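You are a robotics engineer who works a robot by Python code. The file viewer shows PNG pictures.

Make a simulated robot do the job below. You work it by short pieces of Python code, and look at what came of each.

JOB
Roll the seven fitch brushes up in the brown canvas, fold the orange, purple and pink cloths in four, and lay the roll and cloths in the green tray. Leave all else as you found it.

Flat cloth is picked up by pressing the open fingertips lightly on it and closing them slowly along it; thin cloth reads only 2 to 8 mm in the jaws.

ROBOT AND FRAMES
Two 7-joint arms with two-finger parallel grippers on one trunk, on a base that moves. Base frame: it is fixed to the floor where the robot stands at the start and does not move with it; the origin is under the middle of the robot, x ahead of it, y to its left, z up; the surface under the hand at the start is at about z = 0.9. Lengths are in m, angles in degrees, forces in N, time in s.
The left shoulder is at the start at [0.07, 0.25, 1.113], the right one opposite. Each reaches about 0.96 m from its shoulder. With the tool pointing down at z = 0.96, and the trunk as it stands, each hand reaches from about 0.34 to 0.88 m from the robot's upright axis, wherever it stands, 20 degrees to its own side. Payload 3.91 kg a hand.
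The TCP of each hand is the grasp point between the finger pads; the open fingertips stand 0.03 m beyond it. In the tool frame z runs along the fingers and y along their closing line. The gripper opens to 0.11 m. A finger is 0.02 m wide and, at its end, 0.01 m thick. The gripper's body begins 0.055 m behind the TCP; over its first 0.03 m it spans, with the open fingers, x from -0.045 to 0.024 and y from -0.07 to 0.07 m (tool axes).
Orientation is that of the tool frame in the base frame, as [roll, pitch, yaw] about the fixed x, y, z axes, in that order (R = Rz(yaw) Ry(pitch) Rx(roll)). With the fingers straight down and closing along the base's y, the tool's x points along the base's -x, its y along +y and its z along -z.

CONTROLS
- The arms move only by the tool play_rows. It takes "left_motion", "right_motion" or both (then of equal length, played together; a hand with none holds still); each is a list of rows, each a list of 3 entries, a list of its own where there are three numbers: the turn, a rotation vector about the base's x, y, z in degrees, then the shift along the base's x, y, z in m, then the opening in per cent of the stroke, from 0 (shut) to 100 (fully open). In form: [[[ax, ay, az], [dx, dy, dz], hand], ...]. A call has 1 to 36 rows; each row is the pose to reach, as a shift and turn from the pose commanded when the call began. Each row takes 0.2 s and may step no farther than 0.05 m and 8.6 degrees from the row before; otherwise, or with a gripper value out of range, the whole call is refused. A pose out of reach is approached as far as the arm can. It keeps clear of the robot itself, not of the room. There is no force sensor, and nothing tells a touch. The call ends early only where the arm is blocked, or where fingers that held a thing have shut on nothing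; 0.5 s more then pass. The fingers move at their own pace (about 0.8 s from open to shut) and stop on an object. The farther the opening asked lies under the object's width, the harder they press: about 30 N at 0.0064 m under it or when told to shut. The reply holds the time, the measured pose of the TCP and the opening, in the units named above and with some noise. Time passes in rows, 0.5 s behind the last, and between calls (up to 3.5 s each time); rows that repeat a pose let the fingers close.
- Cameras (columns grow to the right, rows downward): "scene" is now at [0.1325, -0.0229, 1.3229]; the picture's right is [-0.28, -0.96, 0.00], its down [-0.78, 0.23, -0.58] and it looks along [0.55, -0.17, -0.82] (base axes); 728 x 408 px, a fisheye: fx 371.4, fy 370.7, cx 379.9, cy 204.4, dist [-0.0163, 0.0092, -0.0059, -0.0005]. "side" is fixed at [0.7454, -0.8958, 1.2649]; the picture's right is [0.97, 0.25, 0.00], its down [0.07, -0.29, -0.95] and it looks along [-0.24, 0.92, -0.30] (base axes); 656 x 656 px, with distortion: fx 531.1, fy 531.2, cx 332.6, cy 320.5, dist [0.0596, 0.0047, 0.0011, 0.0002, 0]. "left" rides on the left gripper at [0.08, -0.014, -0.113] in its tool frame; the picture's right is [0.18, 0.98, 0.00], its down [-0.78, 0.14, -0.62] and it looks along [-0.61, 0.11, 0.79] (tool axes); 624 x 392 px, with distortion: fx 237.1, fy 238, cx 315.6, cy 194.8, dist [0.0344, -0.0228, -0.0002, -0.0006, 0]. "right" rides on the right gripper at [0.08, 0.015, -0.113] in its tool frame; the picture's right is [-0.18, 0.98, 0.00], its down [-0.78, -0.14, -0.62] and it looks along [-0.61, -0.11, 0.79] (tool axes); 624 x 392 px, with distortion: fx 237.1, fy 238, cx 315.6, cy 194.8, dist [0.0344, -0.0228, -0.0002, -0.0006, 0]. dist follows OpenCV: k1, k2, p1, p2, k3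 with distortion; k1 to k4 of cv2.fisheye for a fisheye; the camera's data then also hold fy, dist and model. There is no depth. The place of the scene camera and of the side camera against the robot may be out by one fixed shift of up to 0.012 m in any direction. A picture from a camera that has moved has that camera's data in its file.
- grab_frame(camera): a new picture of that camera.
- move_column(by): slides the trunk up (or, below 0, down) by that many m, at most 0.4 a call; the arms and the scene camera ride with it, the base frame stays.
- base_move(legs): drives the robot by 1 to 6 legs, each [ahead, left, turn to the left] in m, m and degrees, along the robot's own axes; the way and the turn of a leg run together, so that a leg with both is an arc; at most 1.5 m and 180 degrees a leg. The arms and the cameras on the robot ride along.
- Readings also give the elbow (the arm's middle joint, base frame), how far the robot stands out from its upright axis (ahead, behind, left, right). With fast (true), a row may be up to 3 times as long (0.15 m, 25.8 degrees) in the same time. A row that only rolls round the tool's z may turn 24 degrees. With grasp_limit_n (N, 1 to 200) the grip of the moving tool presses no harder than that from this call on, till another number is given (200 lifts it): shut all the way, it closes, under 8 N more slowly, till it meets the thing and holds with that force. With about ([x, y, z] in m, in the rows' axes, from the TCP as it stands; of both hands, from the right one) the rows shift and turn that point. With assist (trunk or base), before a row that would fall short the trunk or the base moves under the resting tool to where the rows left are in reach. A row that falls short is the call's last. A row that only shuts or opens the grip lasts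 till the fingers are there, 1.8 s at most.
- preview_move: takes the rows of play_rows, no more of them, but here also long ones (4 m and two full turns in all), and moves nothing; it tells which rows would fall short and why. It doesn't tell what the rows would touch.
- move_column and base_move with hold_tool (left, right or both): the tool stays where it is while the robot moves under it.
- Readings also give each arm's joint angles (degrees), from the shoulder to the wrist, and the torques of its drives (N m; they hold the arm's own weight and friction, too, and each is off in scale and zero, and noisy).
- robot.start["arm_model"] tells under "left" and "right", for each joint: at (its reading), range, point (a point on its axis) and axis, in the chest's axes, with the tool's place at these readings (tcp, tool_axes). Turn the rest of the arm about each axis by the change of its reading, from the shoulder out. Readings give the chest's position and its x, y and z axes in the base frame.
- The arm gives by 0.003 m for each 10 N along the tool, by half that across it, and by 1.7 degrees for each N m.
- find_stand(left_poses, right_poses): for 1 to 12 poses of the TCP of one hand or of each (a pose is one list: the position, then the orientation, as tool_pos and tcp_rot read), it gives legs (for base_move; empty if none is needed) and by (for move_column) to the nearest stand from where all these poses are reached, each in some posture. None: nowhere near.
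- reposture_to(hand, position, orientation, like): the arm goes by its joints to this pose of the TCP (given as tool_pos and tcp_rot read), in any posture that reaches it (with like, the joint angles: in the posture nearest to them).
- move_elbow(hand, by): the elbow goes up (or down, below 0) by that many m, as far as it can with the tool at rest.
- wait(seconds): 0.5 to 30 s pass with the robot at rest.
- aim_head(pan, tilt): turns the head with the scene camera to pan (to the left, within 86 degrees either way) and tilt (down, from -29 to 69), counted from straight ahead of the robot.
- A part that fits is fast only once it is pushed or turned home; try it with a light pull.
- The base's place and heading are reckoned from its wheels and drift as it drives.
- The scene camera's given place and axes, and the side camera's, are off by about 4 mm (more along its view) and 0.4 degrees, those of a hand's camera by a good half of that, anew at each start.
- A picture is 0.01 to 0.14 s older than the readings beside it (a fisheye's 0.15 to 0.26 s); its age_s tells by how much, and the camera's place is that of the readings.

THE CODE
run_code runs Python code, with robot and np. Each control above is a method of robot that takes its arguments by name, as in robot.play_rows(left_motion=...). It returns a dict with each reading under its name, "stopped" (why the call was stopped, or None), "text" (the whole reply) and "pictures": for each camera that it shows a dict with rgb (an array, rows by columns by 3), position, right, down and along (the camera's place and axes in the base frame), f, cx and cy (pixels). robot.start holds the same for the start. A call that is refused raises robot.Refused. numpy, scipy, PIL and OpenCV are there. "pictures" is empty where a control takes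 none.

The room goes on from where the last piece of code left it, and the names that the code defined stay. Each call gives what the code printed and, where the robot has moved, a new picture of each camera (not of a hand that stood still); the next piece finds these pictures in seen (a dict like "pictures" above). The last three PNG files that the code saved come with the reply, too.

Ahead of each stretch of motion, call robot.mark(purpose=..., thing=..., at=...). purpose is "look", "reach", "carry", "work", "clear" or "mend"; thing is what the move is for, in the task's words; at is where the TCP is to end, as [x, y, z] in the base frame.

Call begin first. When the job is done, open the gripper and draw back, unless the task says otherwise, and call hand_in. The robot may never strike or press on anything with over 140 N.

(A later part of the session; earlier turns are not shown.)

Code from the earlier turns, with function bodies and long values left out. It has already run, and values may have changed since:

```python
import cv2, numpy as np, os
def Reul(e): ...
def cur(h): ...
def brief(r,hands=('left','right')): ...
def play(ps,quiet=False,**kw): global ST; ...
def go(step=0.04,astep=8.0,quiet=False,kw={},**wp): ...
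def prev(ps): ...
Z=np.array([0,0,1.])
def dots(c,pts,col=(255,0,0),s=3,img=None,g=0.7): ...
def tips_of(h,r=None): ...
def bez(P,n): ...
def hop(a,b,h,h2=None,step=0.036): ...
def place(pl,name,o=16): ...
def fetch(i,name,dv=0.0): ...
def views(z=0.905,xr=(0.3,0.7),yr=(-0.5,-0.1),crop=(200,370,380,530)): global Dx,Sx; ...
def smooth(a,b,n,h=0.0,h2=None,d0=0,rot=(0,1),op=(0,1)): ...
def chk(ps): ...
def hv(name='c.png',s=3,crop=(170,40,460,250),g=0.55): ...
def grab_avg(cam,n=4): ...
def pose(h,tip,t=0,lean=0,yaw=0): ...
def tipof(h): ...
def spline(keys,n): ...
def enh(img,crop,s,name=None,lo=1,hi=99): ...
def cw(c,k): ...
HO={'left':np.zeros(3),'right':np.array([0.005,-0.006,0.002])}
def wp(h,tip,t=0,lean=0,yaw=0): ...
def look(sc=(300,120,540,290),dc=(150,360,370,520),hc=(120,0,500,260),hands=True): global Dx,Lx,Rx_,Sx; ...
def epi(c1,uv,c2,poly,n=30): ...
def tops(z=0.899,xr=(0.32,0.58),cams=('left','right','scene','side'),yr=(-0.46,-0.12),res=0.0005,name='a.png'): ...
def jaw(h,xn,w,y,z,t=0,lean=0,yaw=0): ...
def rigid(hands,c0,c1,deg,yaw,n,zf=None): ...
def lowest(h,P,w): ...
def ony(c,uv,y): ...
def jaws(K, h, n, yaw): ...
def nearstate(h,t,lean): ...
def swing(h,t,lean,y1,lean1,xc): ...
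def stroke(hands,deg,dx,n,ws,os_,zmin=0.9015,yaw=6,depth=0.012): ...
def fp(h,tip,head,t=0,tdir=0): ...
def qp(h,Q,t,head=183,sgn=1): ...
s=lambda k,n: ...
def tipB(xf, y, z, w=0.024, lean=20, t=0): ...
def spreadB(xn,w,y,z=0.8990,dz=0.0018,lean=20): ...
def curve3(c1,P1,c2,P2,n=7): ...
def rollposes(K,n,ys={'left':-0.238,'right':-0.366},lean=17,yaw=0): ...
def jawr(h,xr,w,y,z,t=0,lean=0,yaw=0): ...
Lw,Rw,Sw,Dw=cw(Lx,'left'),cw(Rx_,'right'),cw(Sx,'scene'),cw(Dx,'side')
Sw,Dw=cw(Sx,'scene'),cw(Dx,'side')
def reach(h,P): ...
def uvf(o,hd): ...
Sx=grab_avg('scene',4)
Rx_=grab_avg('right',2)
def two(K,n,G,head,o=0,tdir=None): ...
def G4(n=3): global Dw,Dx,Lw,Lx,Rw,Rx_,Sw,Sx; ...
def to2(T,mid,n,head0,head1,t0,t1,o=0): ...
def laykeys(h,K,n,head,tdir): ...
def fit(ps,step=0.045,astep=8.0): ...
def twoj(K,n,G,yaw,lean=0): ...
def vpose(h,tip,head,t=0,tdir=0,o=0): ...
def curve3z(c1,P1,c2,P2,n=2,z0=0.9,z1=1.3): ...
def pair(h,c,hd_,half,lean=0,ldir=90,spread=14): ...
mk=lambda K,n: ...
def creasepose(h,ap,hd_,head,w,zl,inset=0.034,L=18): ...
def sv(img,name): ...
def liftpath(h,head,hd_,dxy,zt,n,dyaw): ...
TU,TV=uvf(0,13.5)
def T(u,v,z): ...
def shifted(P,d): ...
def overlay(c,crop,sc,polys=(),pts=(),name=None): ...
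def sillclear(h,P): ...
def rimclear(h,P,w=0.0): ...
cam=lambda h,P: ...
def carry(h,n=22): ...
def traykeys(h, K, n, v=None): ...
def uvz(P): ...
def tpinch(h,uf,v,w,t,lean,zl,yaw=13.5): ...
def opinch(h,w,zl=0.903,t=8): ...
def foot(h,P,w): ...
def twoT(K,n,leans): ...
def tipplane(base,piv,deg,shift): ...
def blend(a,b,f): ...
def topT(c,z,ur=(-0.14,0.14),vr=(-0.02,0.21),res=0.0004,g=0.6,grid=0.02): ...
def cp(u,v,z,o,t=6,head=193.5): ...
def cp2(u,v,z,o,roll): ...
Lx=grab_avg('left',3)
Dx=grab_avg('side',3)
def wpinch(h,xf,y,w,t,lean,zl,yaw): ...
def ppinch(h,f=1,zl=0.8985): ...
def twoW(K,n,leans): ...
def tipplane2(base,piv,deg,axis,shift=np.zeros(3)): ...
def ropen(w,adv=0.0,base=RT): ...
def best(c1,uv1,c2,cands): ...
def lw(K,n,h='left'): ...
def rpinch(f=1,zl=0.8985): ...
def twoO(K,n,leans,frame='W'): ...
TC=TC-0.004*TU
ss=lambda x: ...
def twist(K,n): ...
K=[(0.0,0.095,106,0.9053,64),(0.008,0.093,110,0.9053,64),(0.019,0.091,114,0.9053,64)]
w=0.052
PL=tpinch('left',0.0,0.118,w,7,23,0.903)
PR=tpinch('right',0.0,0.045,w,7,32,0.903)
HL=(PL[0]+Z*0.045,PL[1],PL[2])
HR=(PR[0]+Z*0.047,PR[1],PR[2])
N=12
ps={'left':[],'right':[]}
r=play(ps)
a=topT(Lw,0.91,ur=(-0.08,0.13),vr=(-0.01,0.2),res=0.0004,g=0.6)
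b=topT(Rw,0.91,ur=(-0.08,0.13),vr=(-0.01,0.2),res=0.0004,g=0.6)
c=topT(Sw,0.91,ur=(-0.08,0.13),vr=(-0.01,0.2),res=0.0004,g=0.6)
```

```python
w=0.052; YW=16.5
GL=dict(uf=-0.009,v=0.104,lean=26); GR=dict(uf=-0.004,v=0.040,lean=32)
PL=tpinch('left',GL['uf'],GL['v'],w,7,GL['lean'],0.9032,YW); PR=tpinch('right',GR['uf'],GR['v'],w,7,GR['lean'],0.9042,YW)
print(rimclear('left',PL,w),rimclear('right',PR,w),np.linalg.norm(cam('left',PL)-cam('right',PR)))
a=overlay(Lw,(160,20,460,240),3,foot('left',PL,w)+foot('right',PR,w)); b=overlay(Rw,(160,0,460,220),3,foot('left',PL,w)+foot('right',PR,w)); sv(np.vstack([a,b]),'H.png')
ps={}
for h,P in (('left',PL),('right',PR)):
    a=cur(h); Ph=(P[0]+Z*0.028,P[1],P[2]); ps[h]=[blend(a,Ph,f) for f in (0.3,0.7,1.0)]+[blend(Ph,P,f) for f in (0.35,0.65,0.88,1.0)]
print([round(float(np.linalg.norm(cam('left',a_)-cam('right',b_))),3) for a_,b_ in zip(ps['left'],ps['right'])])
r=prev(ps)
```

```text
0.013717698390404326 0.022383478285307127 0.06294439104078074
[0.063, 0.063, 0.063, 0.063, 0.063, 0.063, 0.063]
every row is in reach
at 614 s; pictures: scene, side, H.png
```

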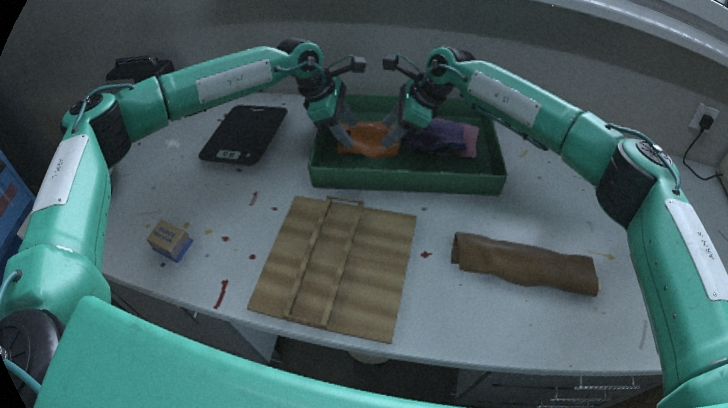

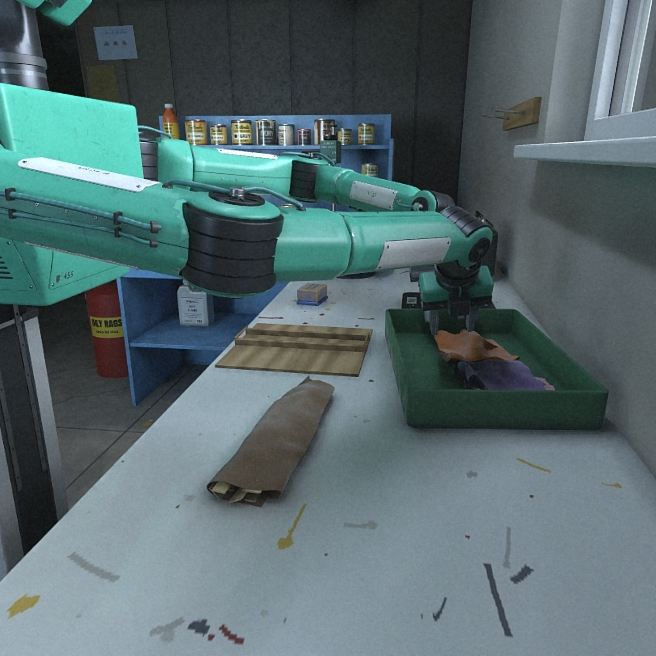

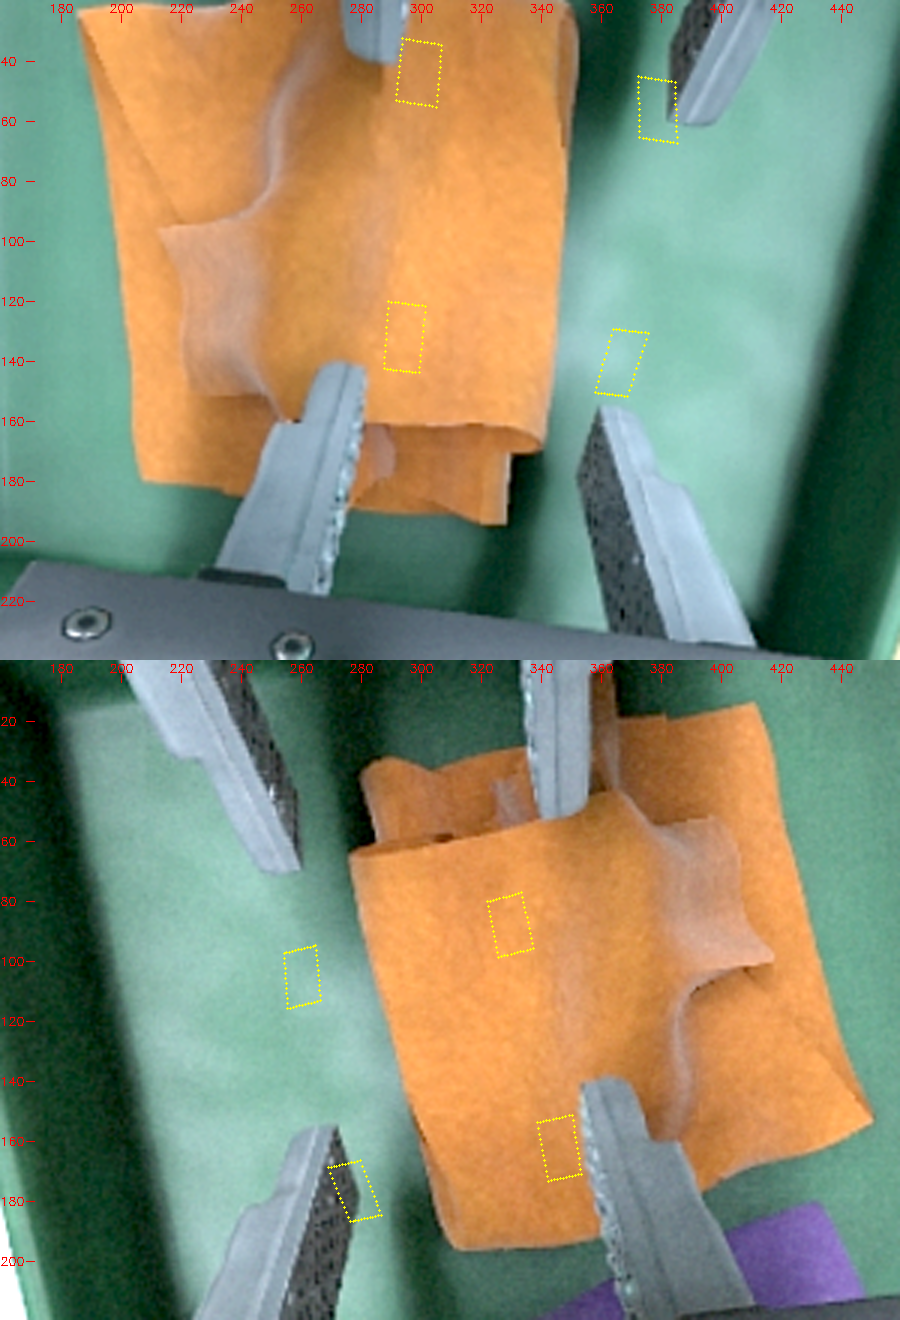

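```python
robot.mark(purpose='reach',thing='orange cloth',at=list(map(float,PL[0])))
r=play(ps)
G4(3); sv(np.vstack([enh(Lx['rgb'],(140,0,480,230),3),enh(Rx_['rgb'],(140,0,480,230),3)]),'H.png'); sv(enh(Sx['rgb'],(290,80,520,210),5),'S.png')
```

```text
left [0.6717 0.11   0.938 ] [-172.5, -25.8, -76.9] open 0.0516 err [ 0.0002  0.0006 -0.0007] aerr 0.3 q [78.7, 40.8, -92.4, 80.9, -83.8, 55.1, -45.6] tq [25.6, 2.1, 8.32, 1.88, 0.13, -0.4, 0.02]
right [0.7043 0.0159 0.9417] [171.7, -31.5, 110.6] open 0.0519 err [-0.0004  0.0013  0.0006] aerr 0.4 q [76.2, 4.3, -86.4, 51.4, -78.2, 60.1, -62.8] tq [26.12, -1.03, 8.31, 1.55, 0.65, -0.53, -0.01]
at 616 s; pictures: scene, right, left, side, H.png, S.png
```

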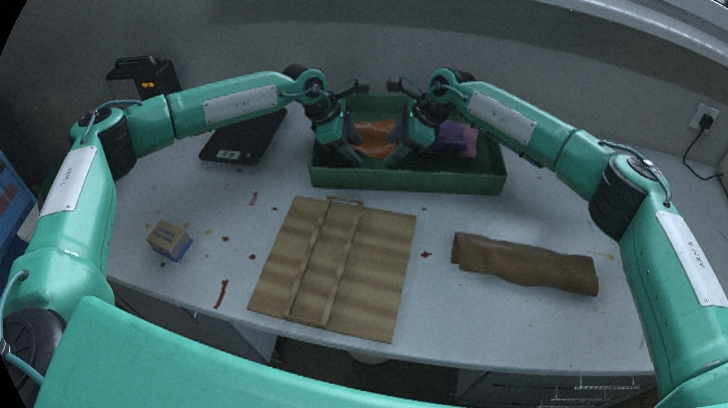

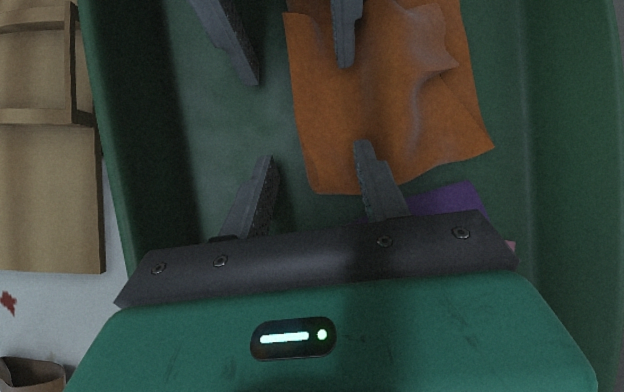

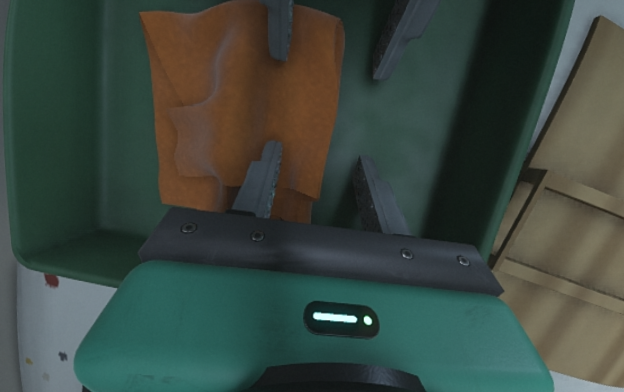

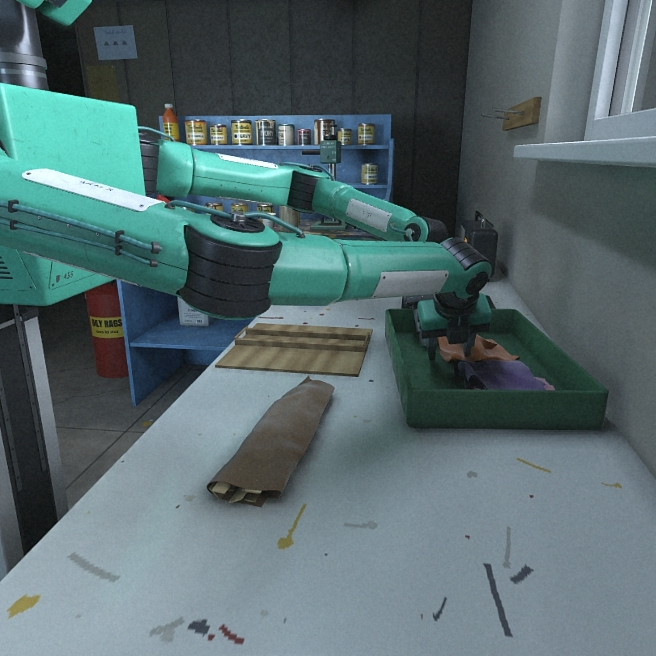

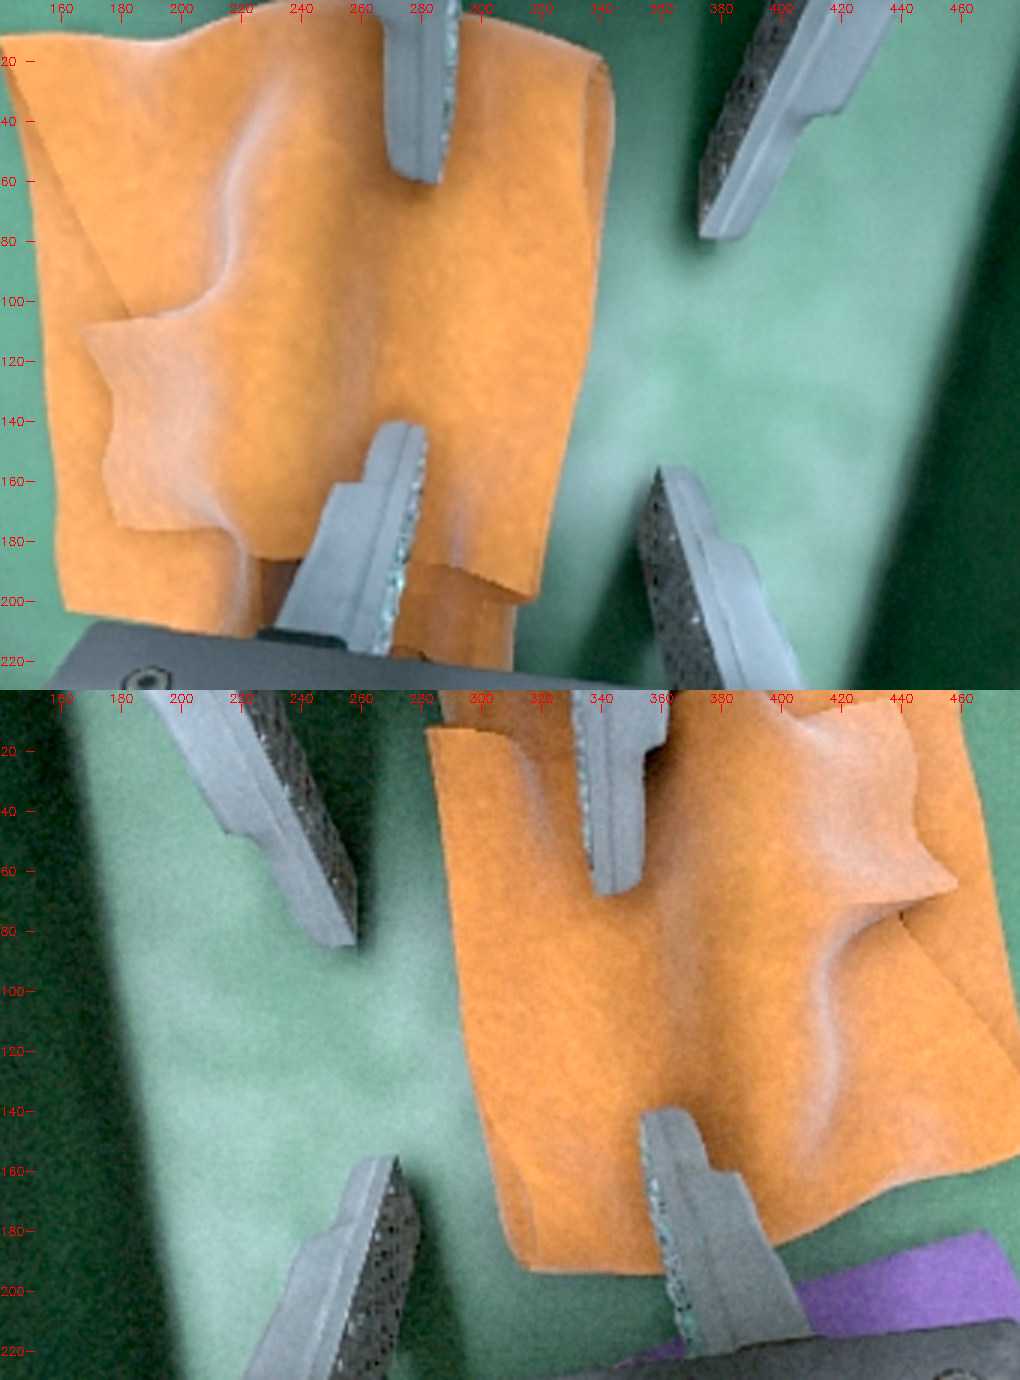

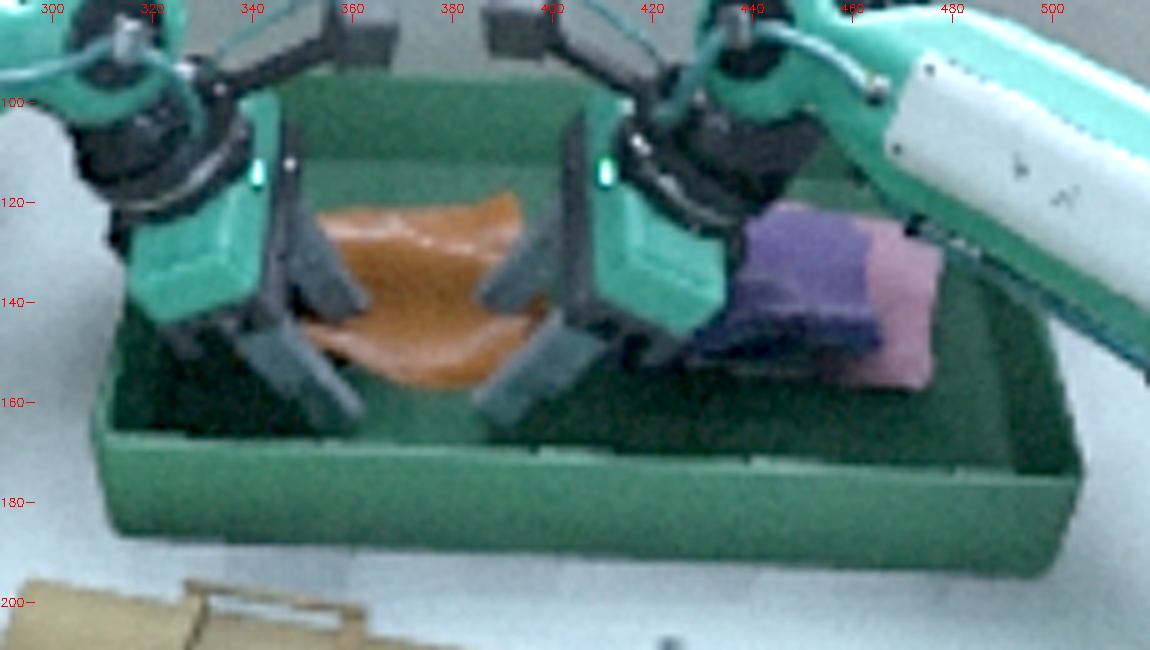

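```python
ws=[0.046,0.039,0.032,0.026,0.020,0.015,0.011,0.007,0.004,0.004]
zl=[0.9029,0.9027,0.9026,0.9026,0.9026,0.9027,0.9030,0.9036,0.9042,0.9044]
tl=np.linspace(6.5,6,len(ws))
ps={'left':[],'right':[]}
for i,(w_,z_,t_) in enumerate(zip(ws,zl,tl)):
    for h,G,dz in (('left',GL,0),('right',GR,0.0004)):
        P=tpinch(h,G['uf'],G['v'],w_,t_,G['lean'],z_+dz,YW)
        ps[h].append((P[0],P[1],P[2] if i<8 else 0))
chk(ps); r=prev(ps)
if 'every row' in r['text']:
    robot.mark(purpose='reach',thing='orange cloth',at=list(map(float,ps['left'][-1][0])))
    r=play(ps)
    G4(3); sv(np.vstack([enh(Lx['rgb'],(140,0,480,230),3),enh(Rx_['rgb'],(140,0,480,230),3)]),'H.png'); sv(enh(Sx['rgb'],(290,80,520,210),5),'S.png')
```

```text
left 10 max step 0.004 max turn 0.5
right 10 max step 0.004 max turn 0.5
every row is in reach
left [0.6948 0.1162 0.9372] [-173.4, -26.0, -76.2] open 0.0076 err [ 0.0001 -0.0001  0.0004] aerr 0.3 q [78.3, 38.1, -91.2, 74.4, -81.1, 56.8, -49.7] tq [25.0, 3.15, 6.54, 1.48, -0.07, -0.19, -0.02]
right [0.7274 0.0226 0.9397] [172.7, -31.5, 110.3] open 0.0072 err [-0.0005  0.0011  0.0011] aerr 0.4 q [76.3, -1.0, -84.7, 39.6, -75.9, 63.3, -69.7] tq [26.4, -0.64, 6.35, 1.99, 0.31, -0.39, 0.01]
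at 620 s; pictures: scene, right, left, side, H.png, S.png
```

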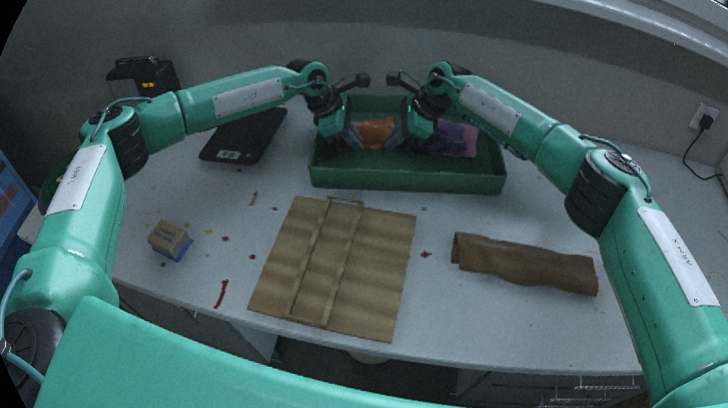

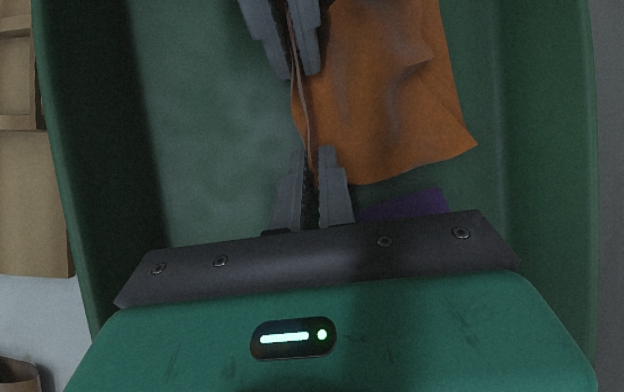

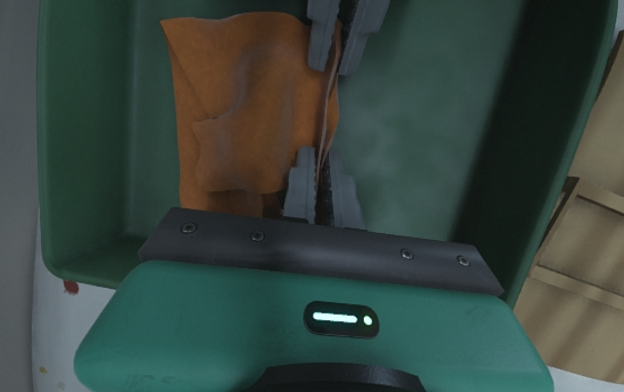

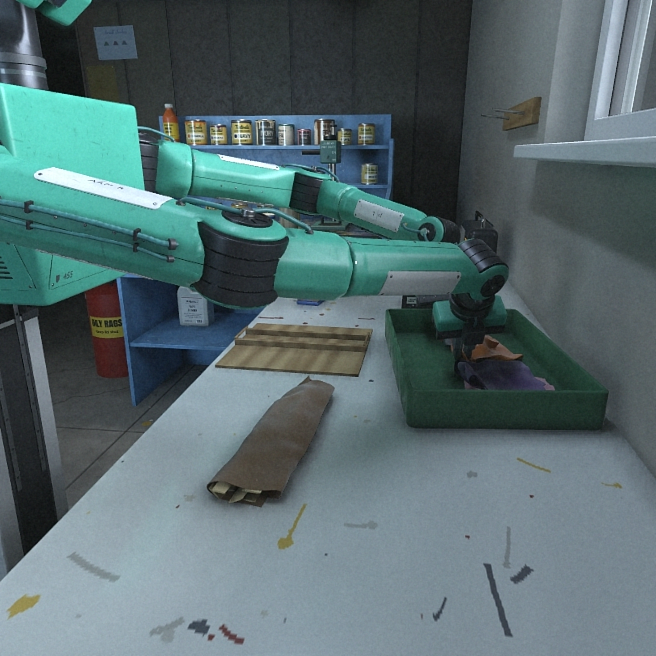

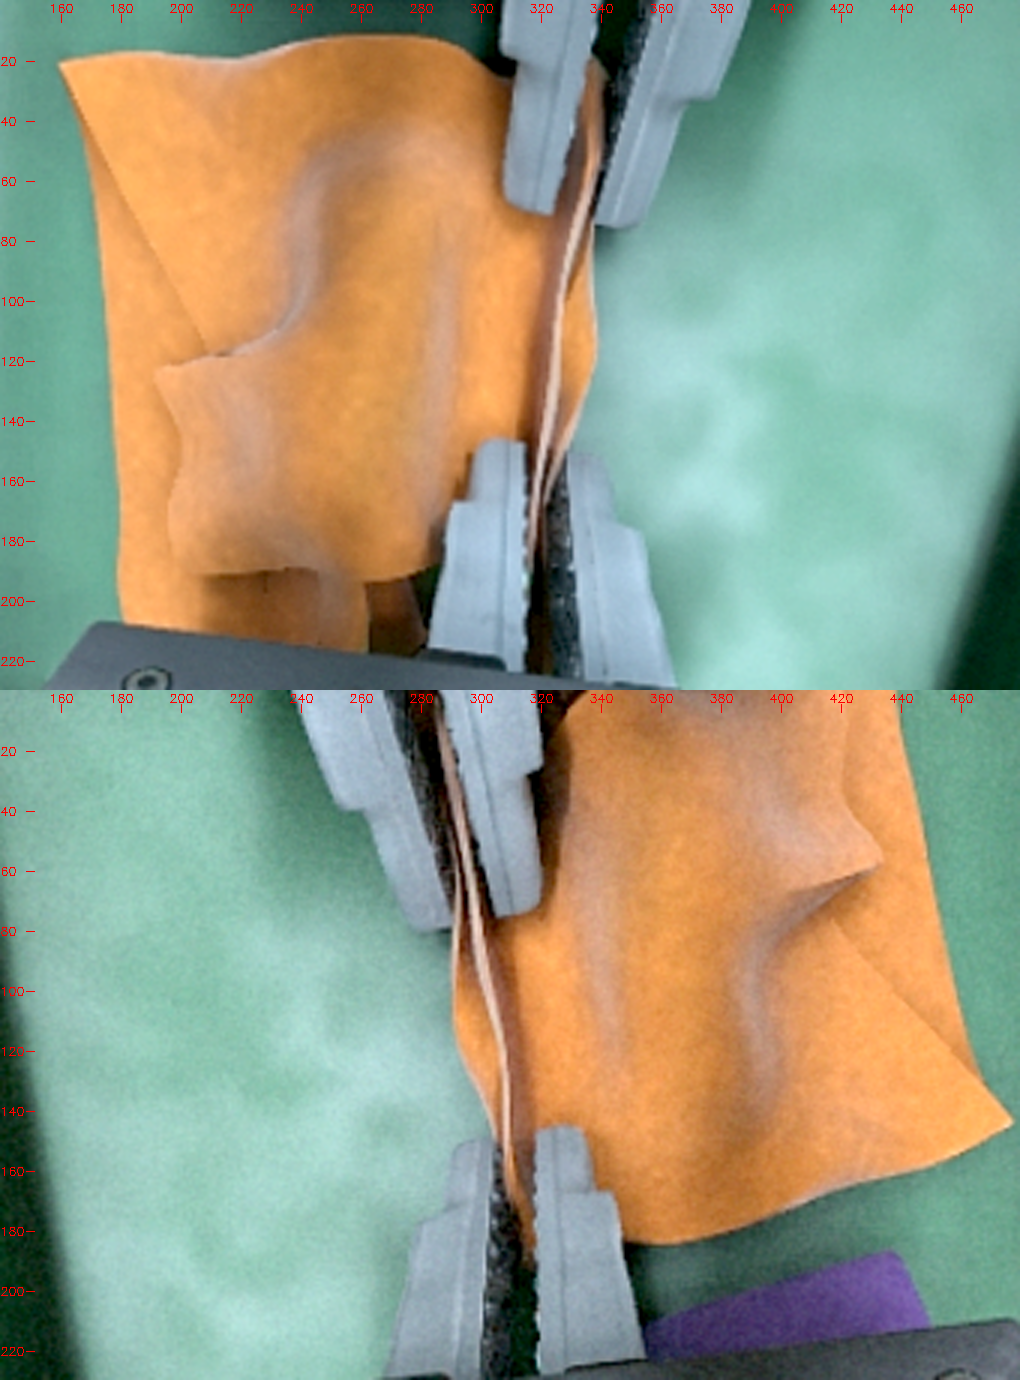

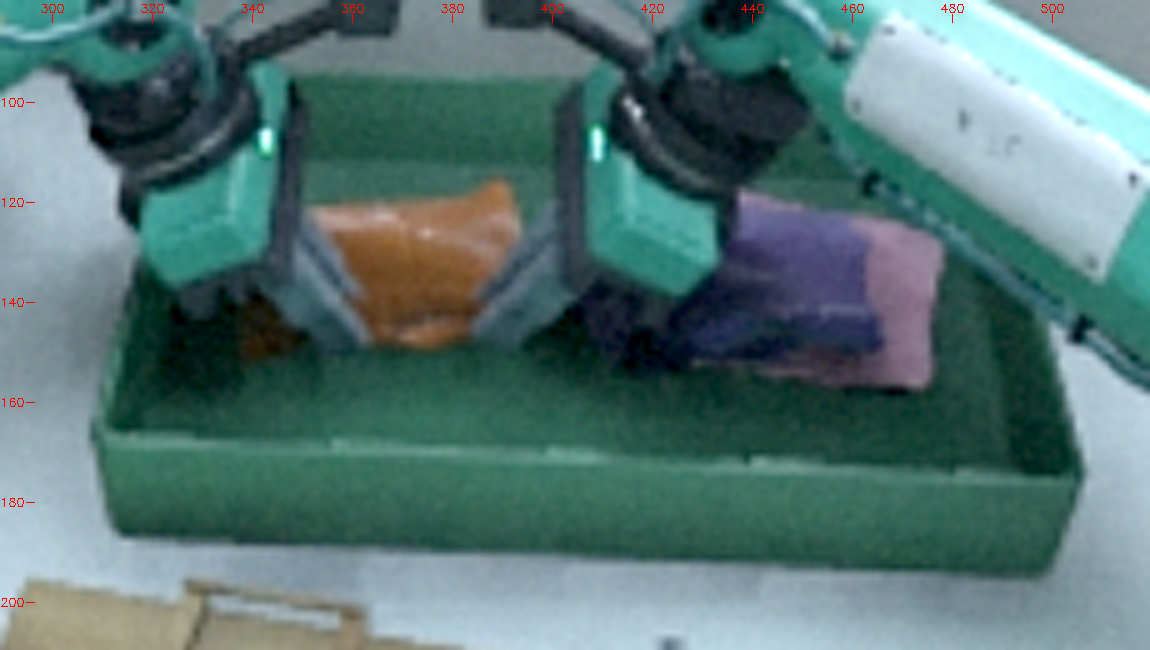

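```python
tl_,tr_=tipof('left')-HO['left'],tipof('right')-HO['right']; uu,vv=uvf(0,YW); d=tr_-tl_
k0=tuple(((tl_-TC)@TU,(tl_-TC)@TV,tl_[2]))+(6,YW,d@uu,d@vv,d[2],0); print(np.round(k0,4))
LO={'left':26,'right':32}
du,dv,dz=k0[5:8]
K=[k0,(k0[0]+0.002,0.105,0.935,10,YW,du,dv-0.0005,dz,0),(0.008,0.107,0.975,16,YW,du,dv-0.001,dz,0),(0.025,0.109,1.015,22,YW,du,dv-0.0015,dz,0),(0.04,0.111,1.055,27,YW,du,dv-0.002,dz,0)]
ps=twoO(K,14,LO,'T'); chk(ps)
for h in ps: print(h,[round(rimclear(h,P),3) for P in ps[h]],[round(sillclear(h,P),3) for P in ps[h]])
r=prev(ps)
```

```text
[-0.011   0.1039  0.91    6.     16.5     0.0016 -0.0642  0.0013  0.    ]
left 14 max step 0.013 max turn 1.8
right 14 max step 0.013 max turn 1.8
left [0.016, 0.022, 0.028, 0.036, 0.046, 0.057, 0.067, 0.074, 0.079, 0.084, 0.09, 0.097, 0.105, 0.113] [0.141, 0.142, 0.143, 0.144, 0.143, 0.141, 0.132, 0.123, 0.115, 0.107, 0.1, 0.095, 0.09, 0.087]
right [0.046, 0.048, 0.05, 0.054, 0.061, 0.071, 0.081, 0.09, 0.099, 0.101, 0.104, 0.109, 0.114, 0.121] [0.103, 0.1, 0.098, 0.093, 0.087, 0.081, 0.076, 0.075, 0.074, 0.075, 0.072, 0.067, 0.059, 0.053]
every row is in reach
at 623 s; pictures: scene, side
```

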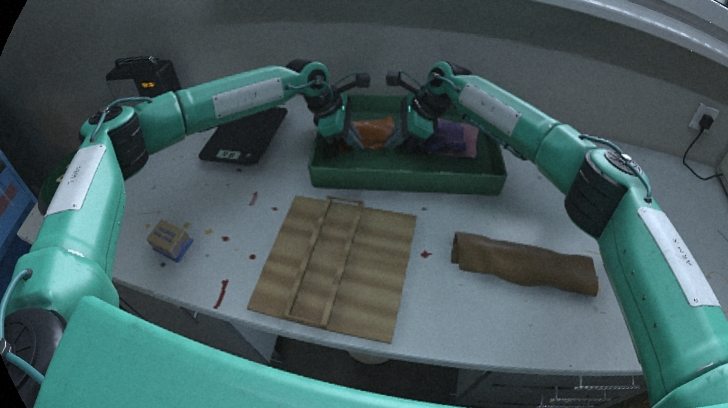

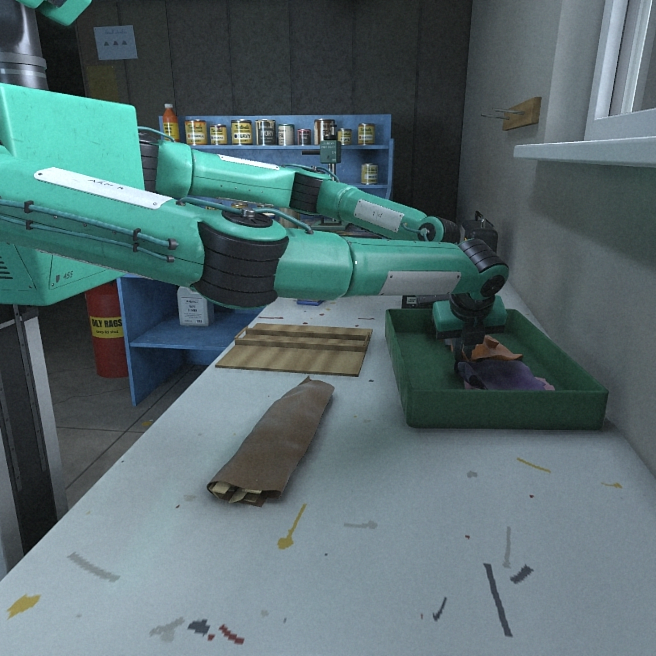

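```python
robot.mark(purpose='work',thing='orange cloth',at=list(map(float,ps['left'][-1][0])))
r=play({h:ps[h][:5] for h in ps})
G4(3); sv(np.vstack([enh(Lx['rgb'],(140,0,480,230),3),enh(Rx_['rgb'],(140,0,480,230),3)]),'H.png'); sv(enh(Sx['rgb'],(290,80,520,210),5),'S.png'); sv(enh(Dx['rgb'],(400,280,560,400),6),'D.png')
```

```text
left [0.6991 0.1189 0.9761] [-166.5, -25.8, -79.3] open 0.0035 err [ 0.0005 -0.0001 -0.0011] aerr 0.5 q [82.1, 40.6, -92.4, 79.7, -84.9, 53.9, -46.5] tq [26.49, 3.04, 8.9, 0.83, 0.03, -0.1, -0.11]
right [0.7322 0.0246 0.9796] [165.6, -31.2, 114.2] open 0.0034 err [-0.      0.0011  0.0006] aerr 0.2 q [78.9, 2.7, -85.0, 48.0, -78.5, 59.3, -66.1] tq [26.65, 0.36, 8.2, 1.05, 0.26, -0.41, -0.09]
at 625 s; pictures: scene, right, left, side, H.png, S.png, D.png
```

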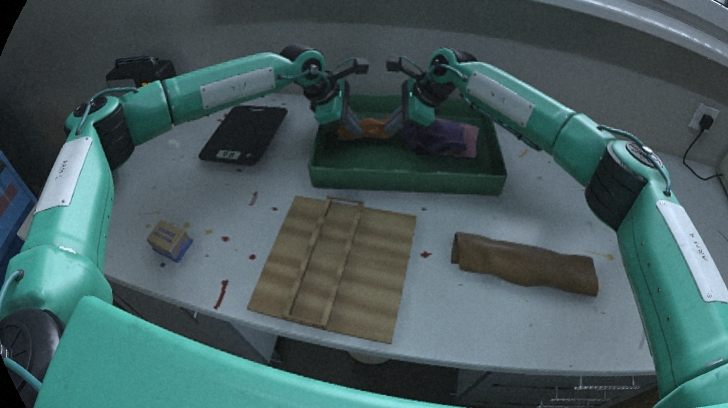

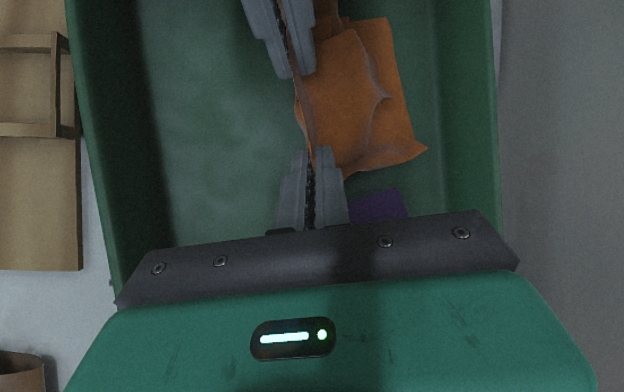

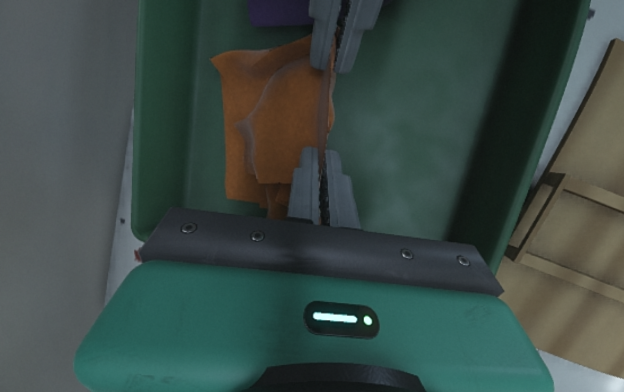

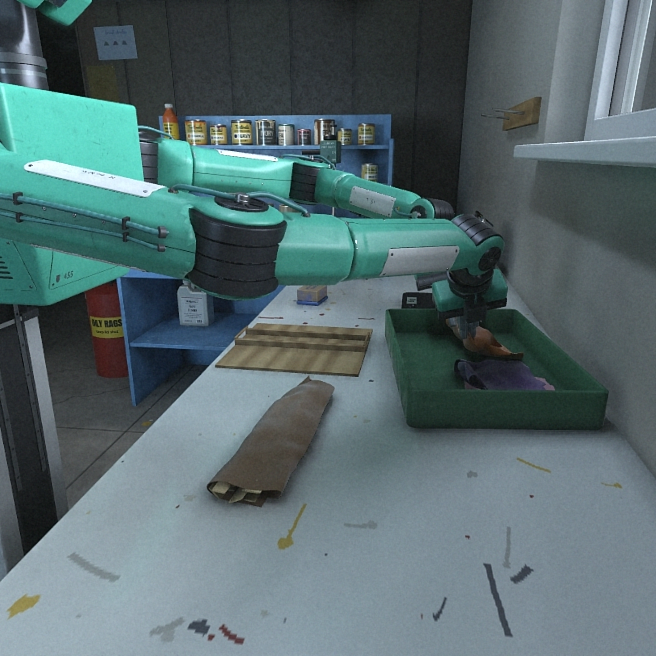

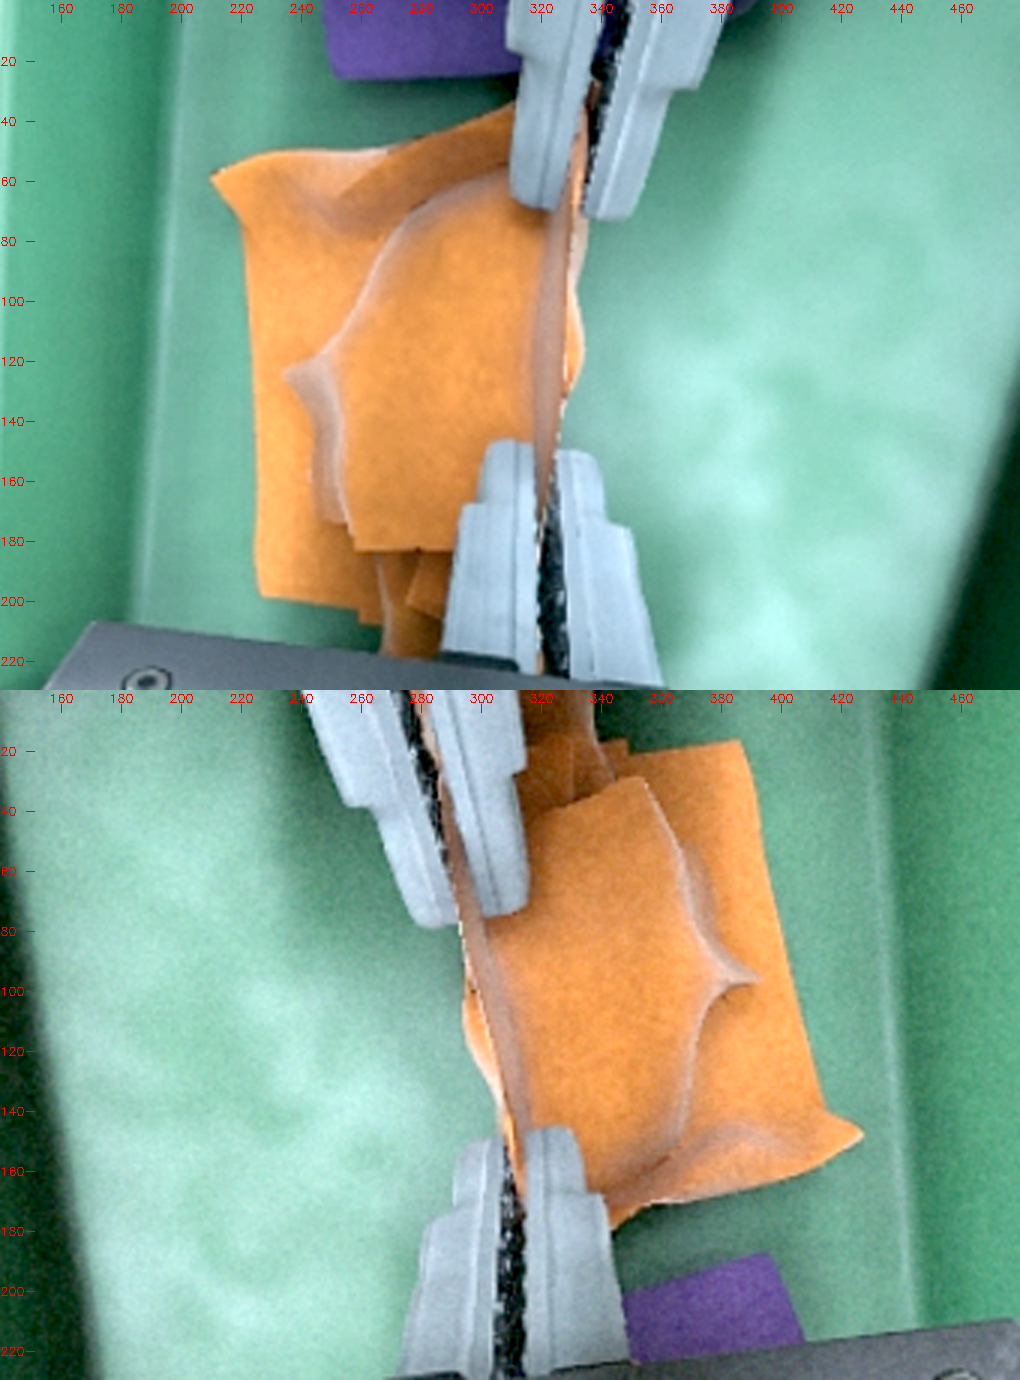

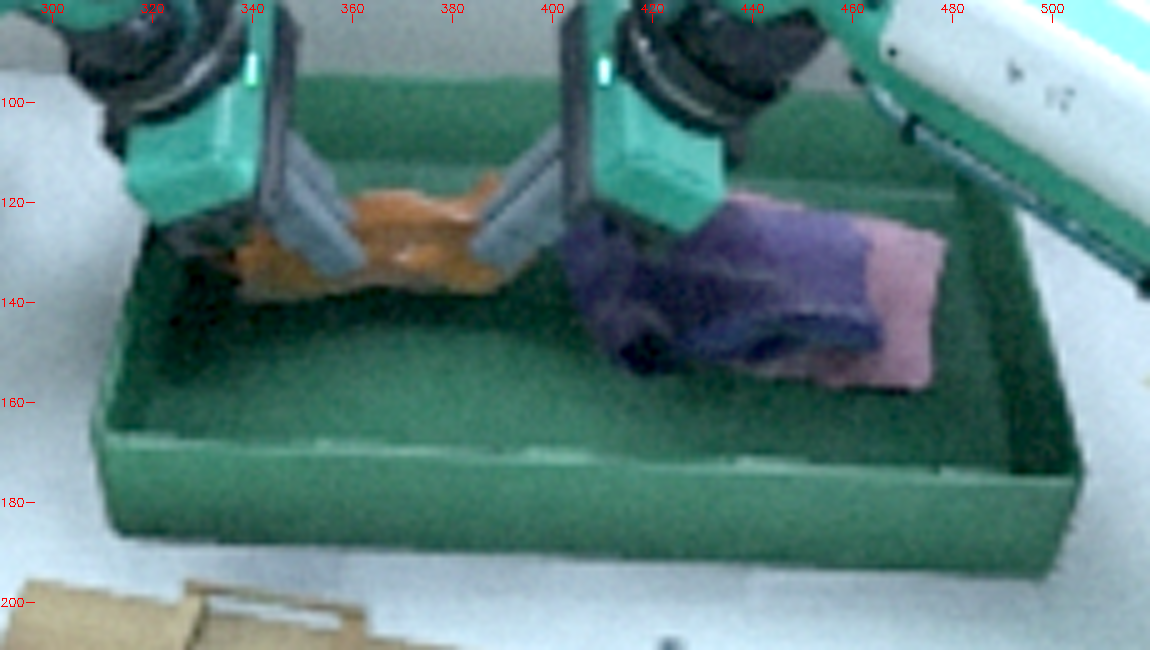

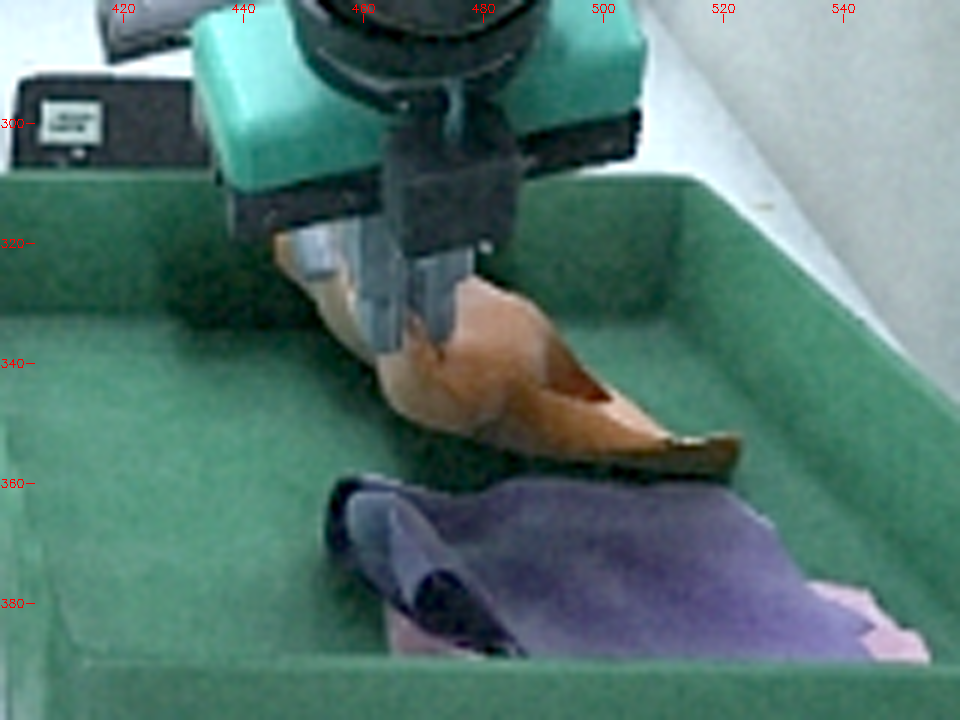

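```python
r=play({h:ps[h][5:] for h in ps})
G4(3); sv(np.vstack([enh(Lx['rgb'],(140,0,480,230),3),enh(Rx_['rgb'],(140,0,480,230),3)]),'H.png'); sv(enh(Sx['rgb'],(300,50,480,180),6),'S.png'); sv(enh(Dx['rgb'],(420,240,580,400),6),'D.png')
```

```text
left [0.7345 0.1323 1.0791] [-150.7, -23.4, -86.0] open 0.0035 err [ 0.0009 -0.0002  0.0001] aerr 0.5 q [88.9, 42.3, -90.1, 82.6, -93.3, 52.1, -44.6] tq [26.43, 1.9, 8.74, 0.12, -0.32, -0.23, -0.07]
right [0.7672 0.0376 1.0818] [149.1, -28.0, 122.4] open 0.0033 err [-0.0007  0.0018  0.0008] aerr 0.2 q [85.7, 3.9, -83.7, 51.6, -83.3, 53.2, -65.7] tq [27.16, 1.97, 8.11, 0.59, -0.1, -0.75, -0.06]
at 628 s; pictures: scene, right, left, side, H.png, S.png, D.png
```

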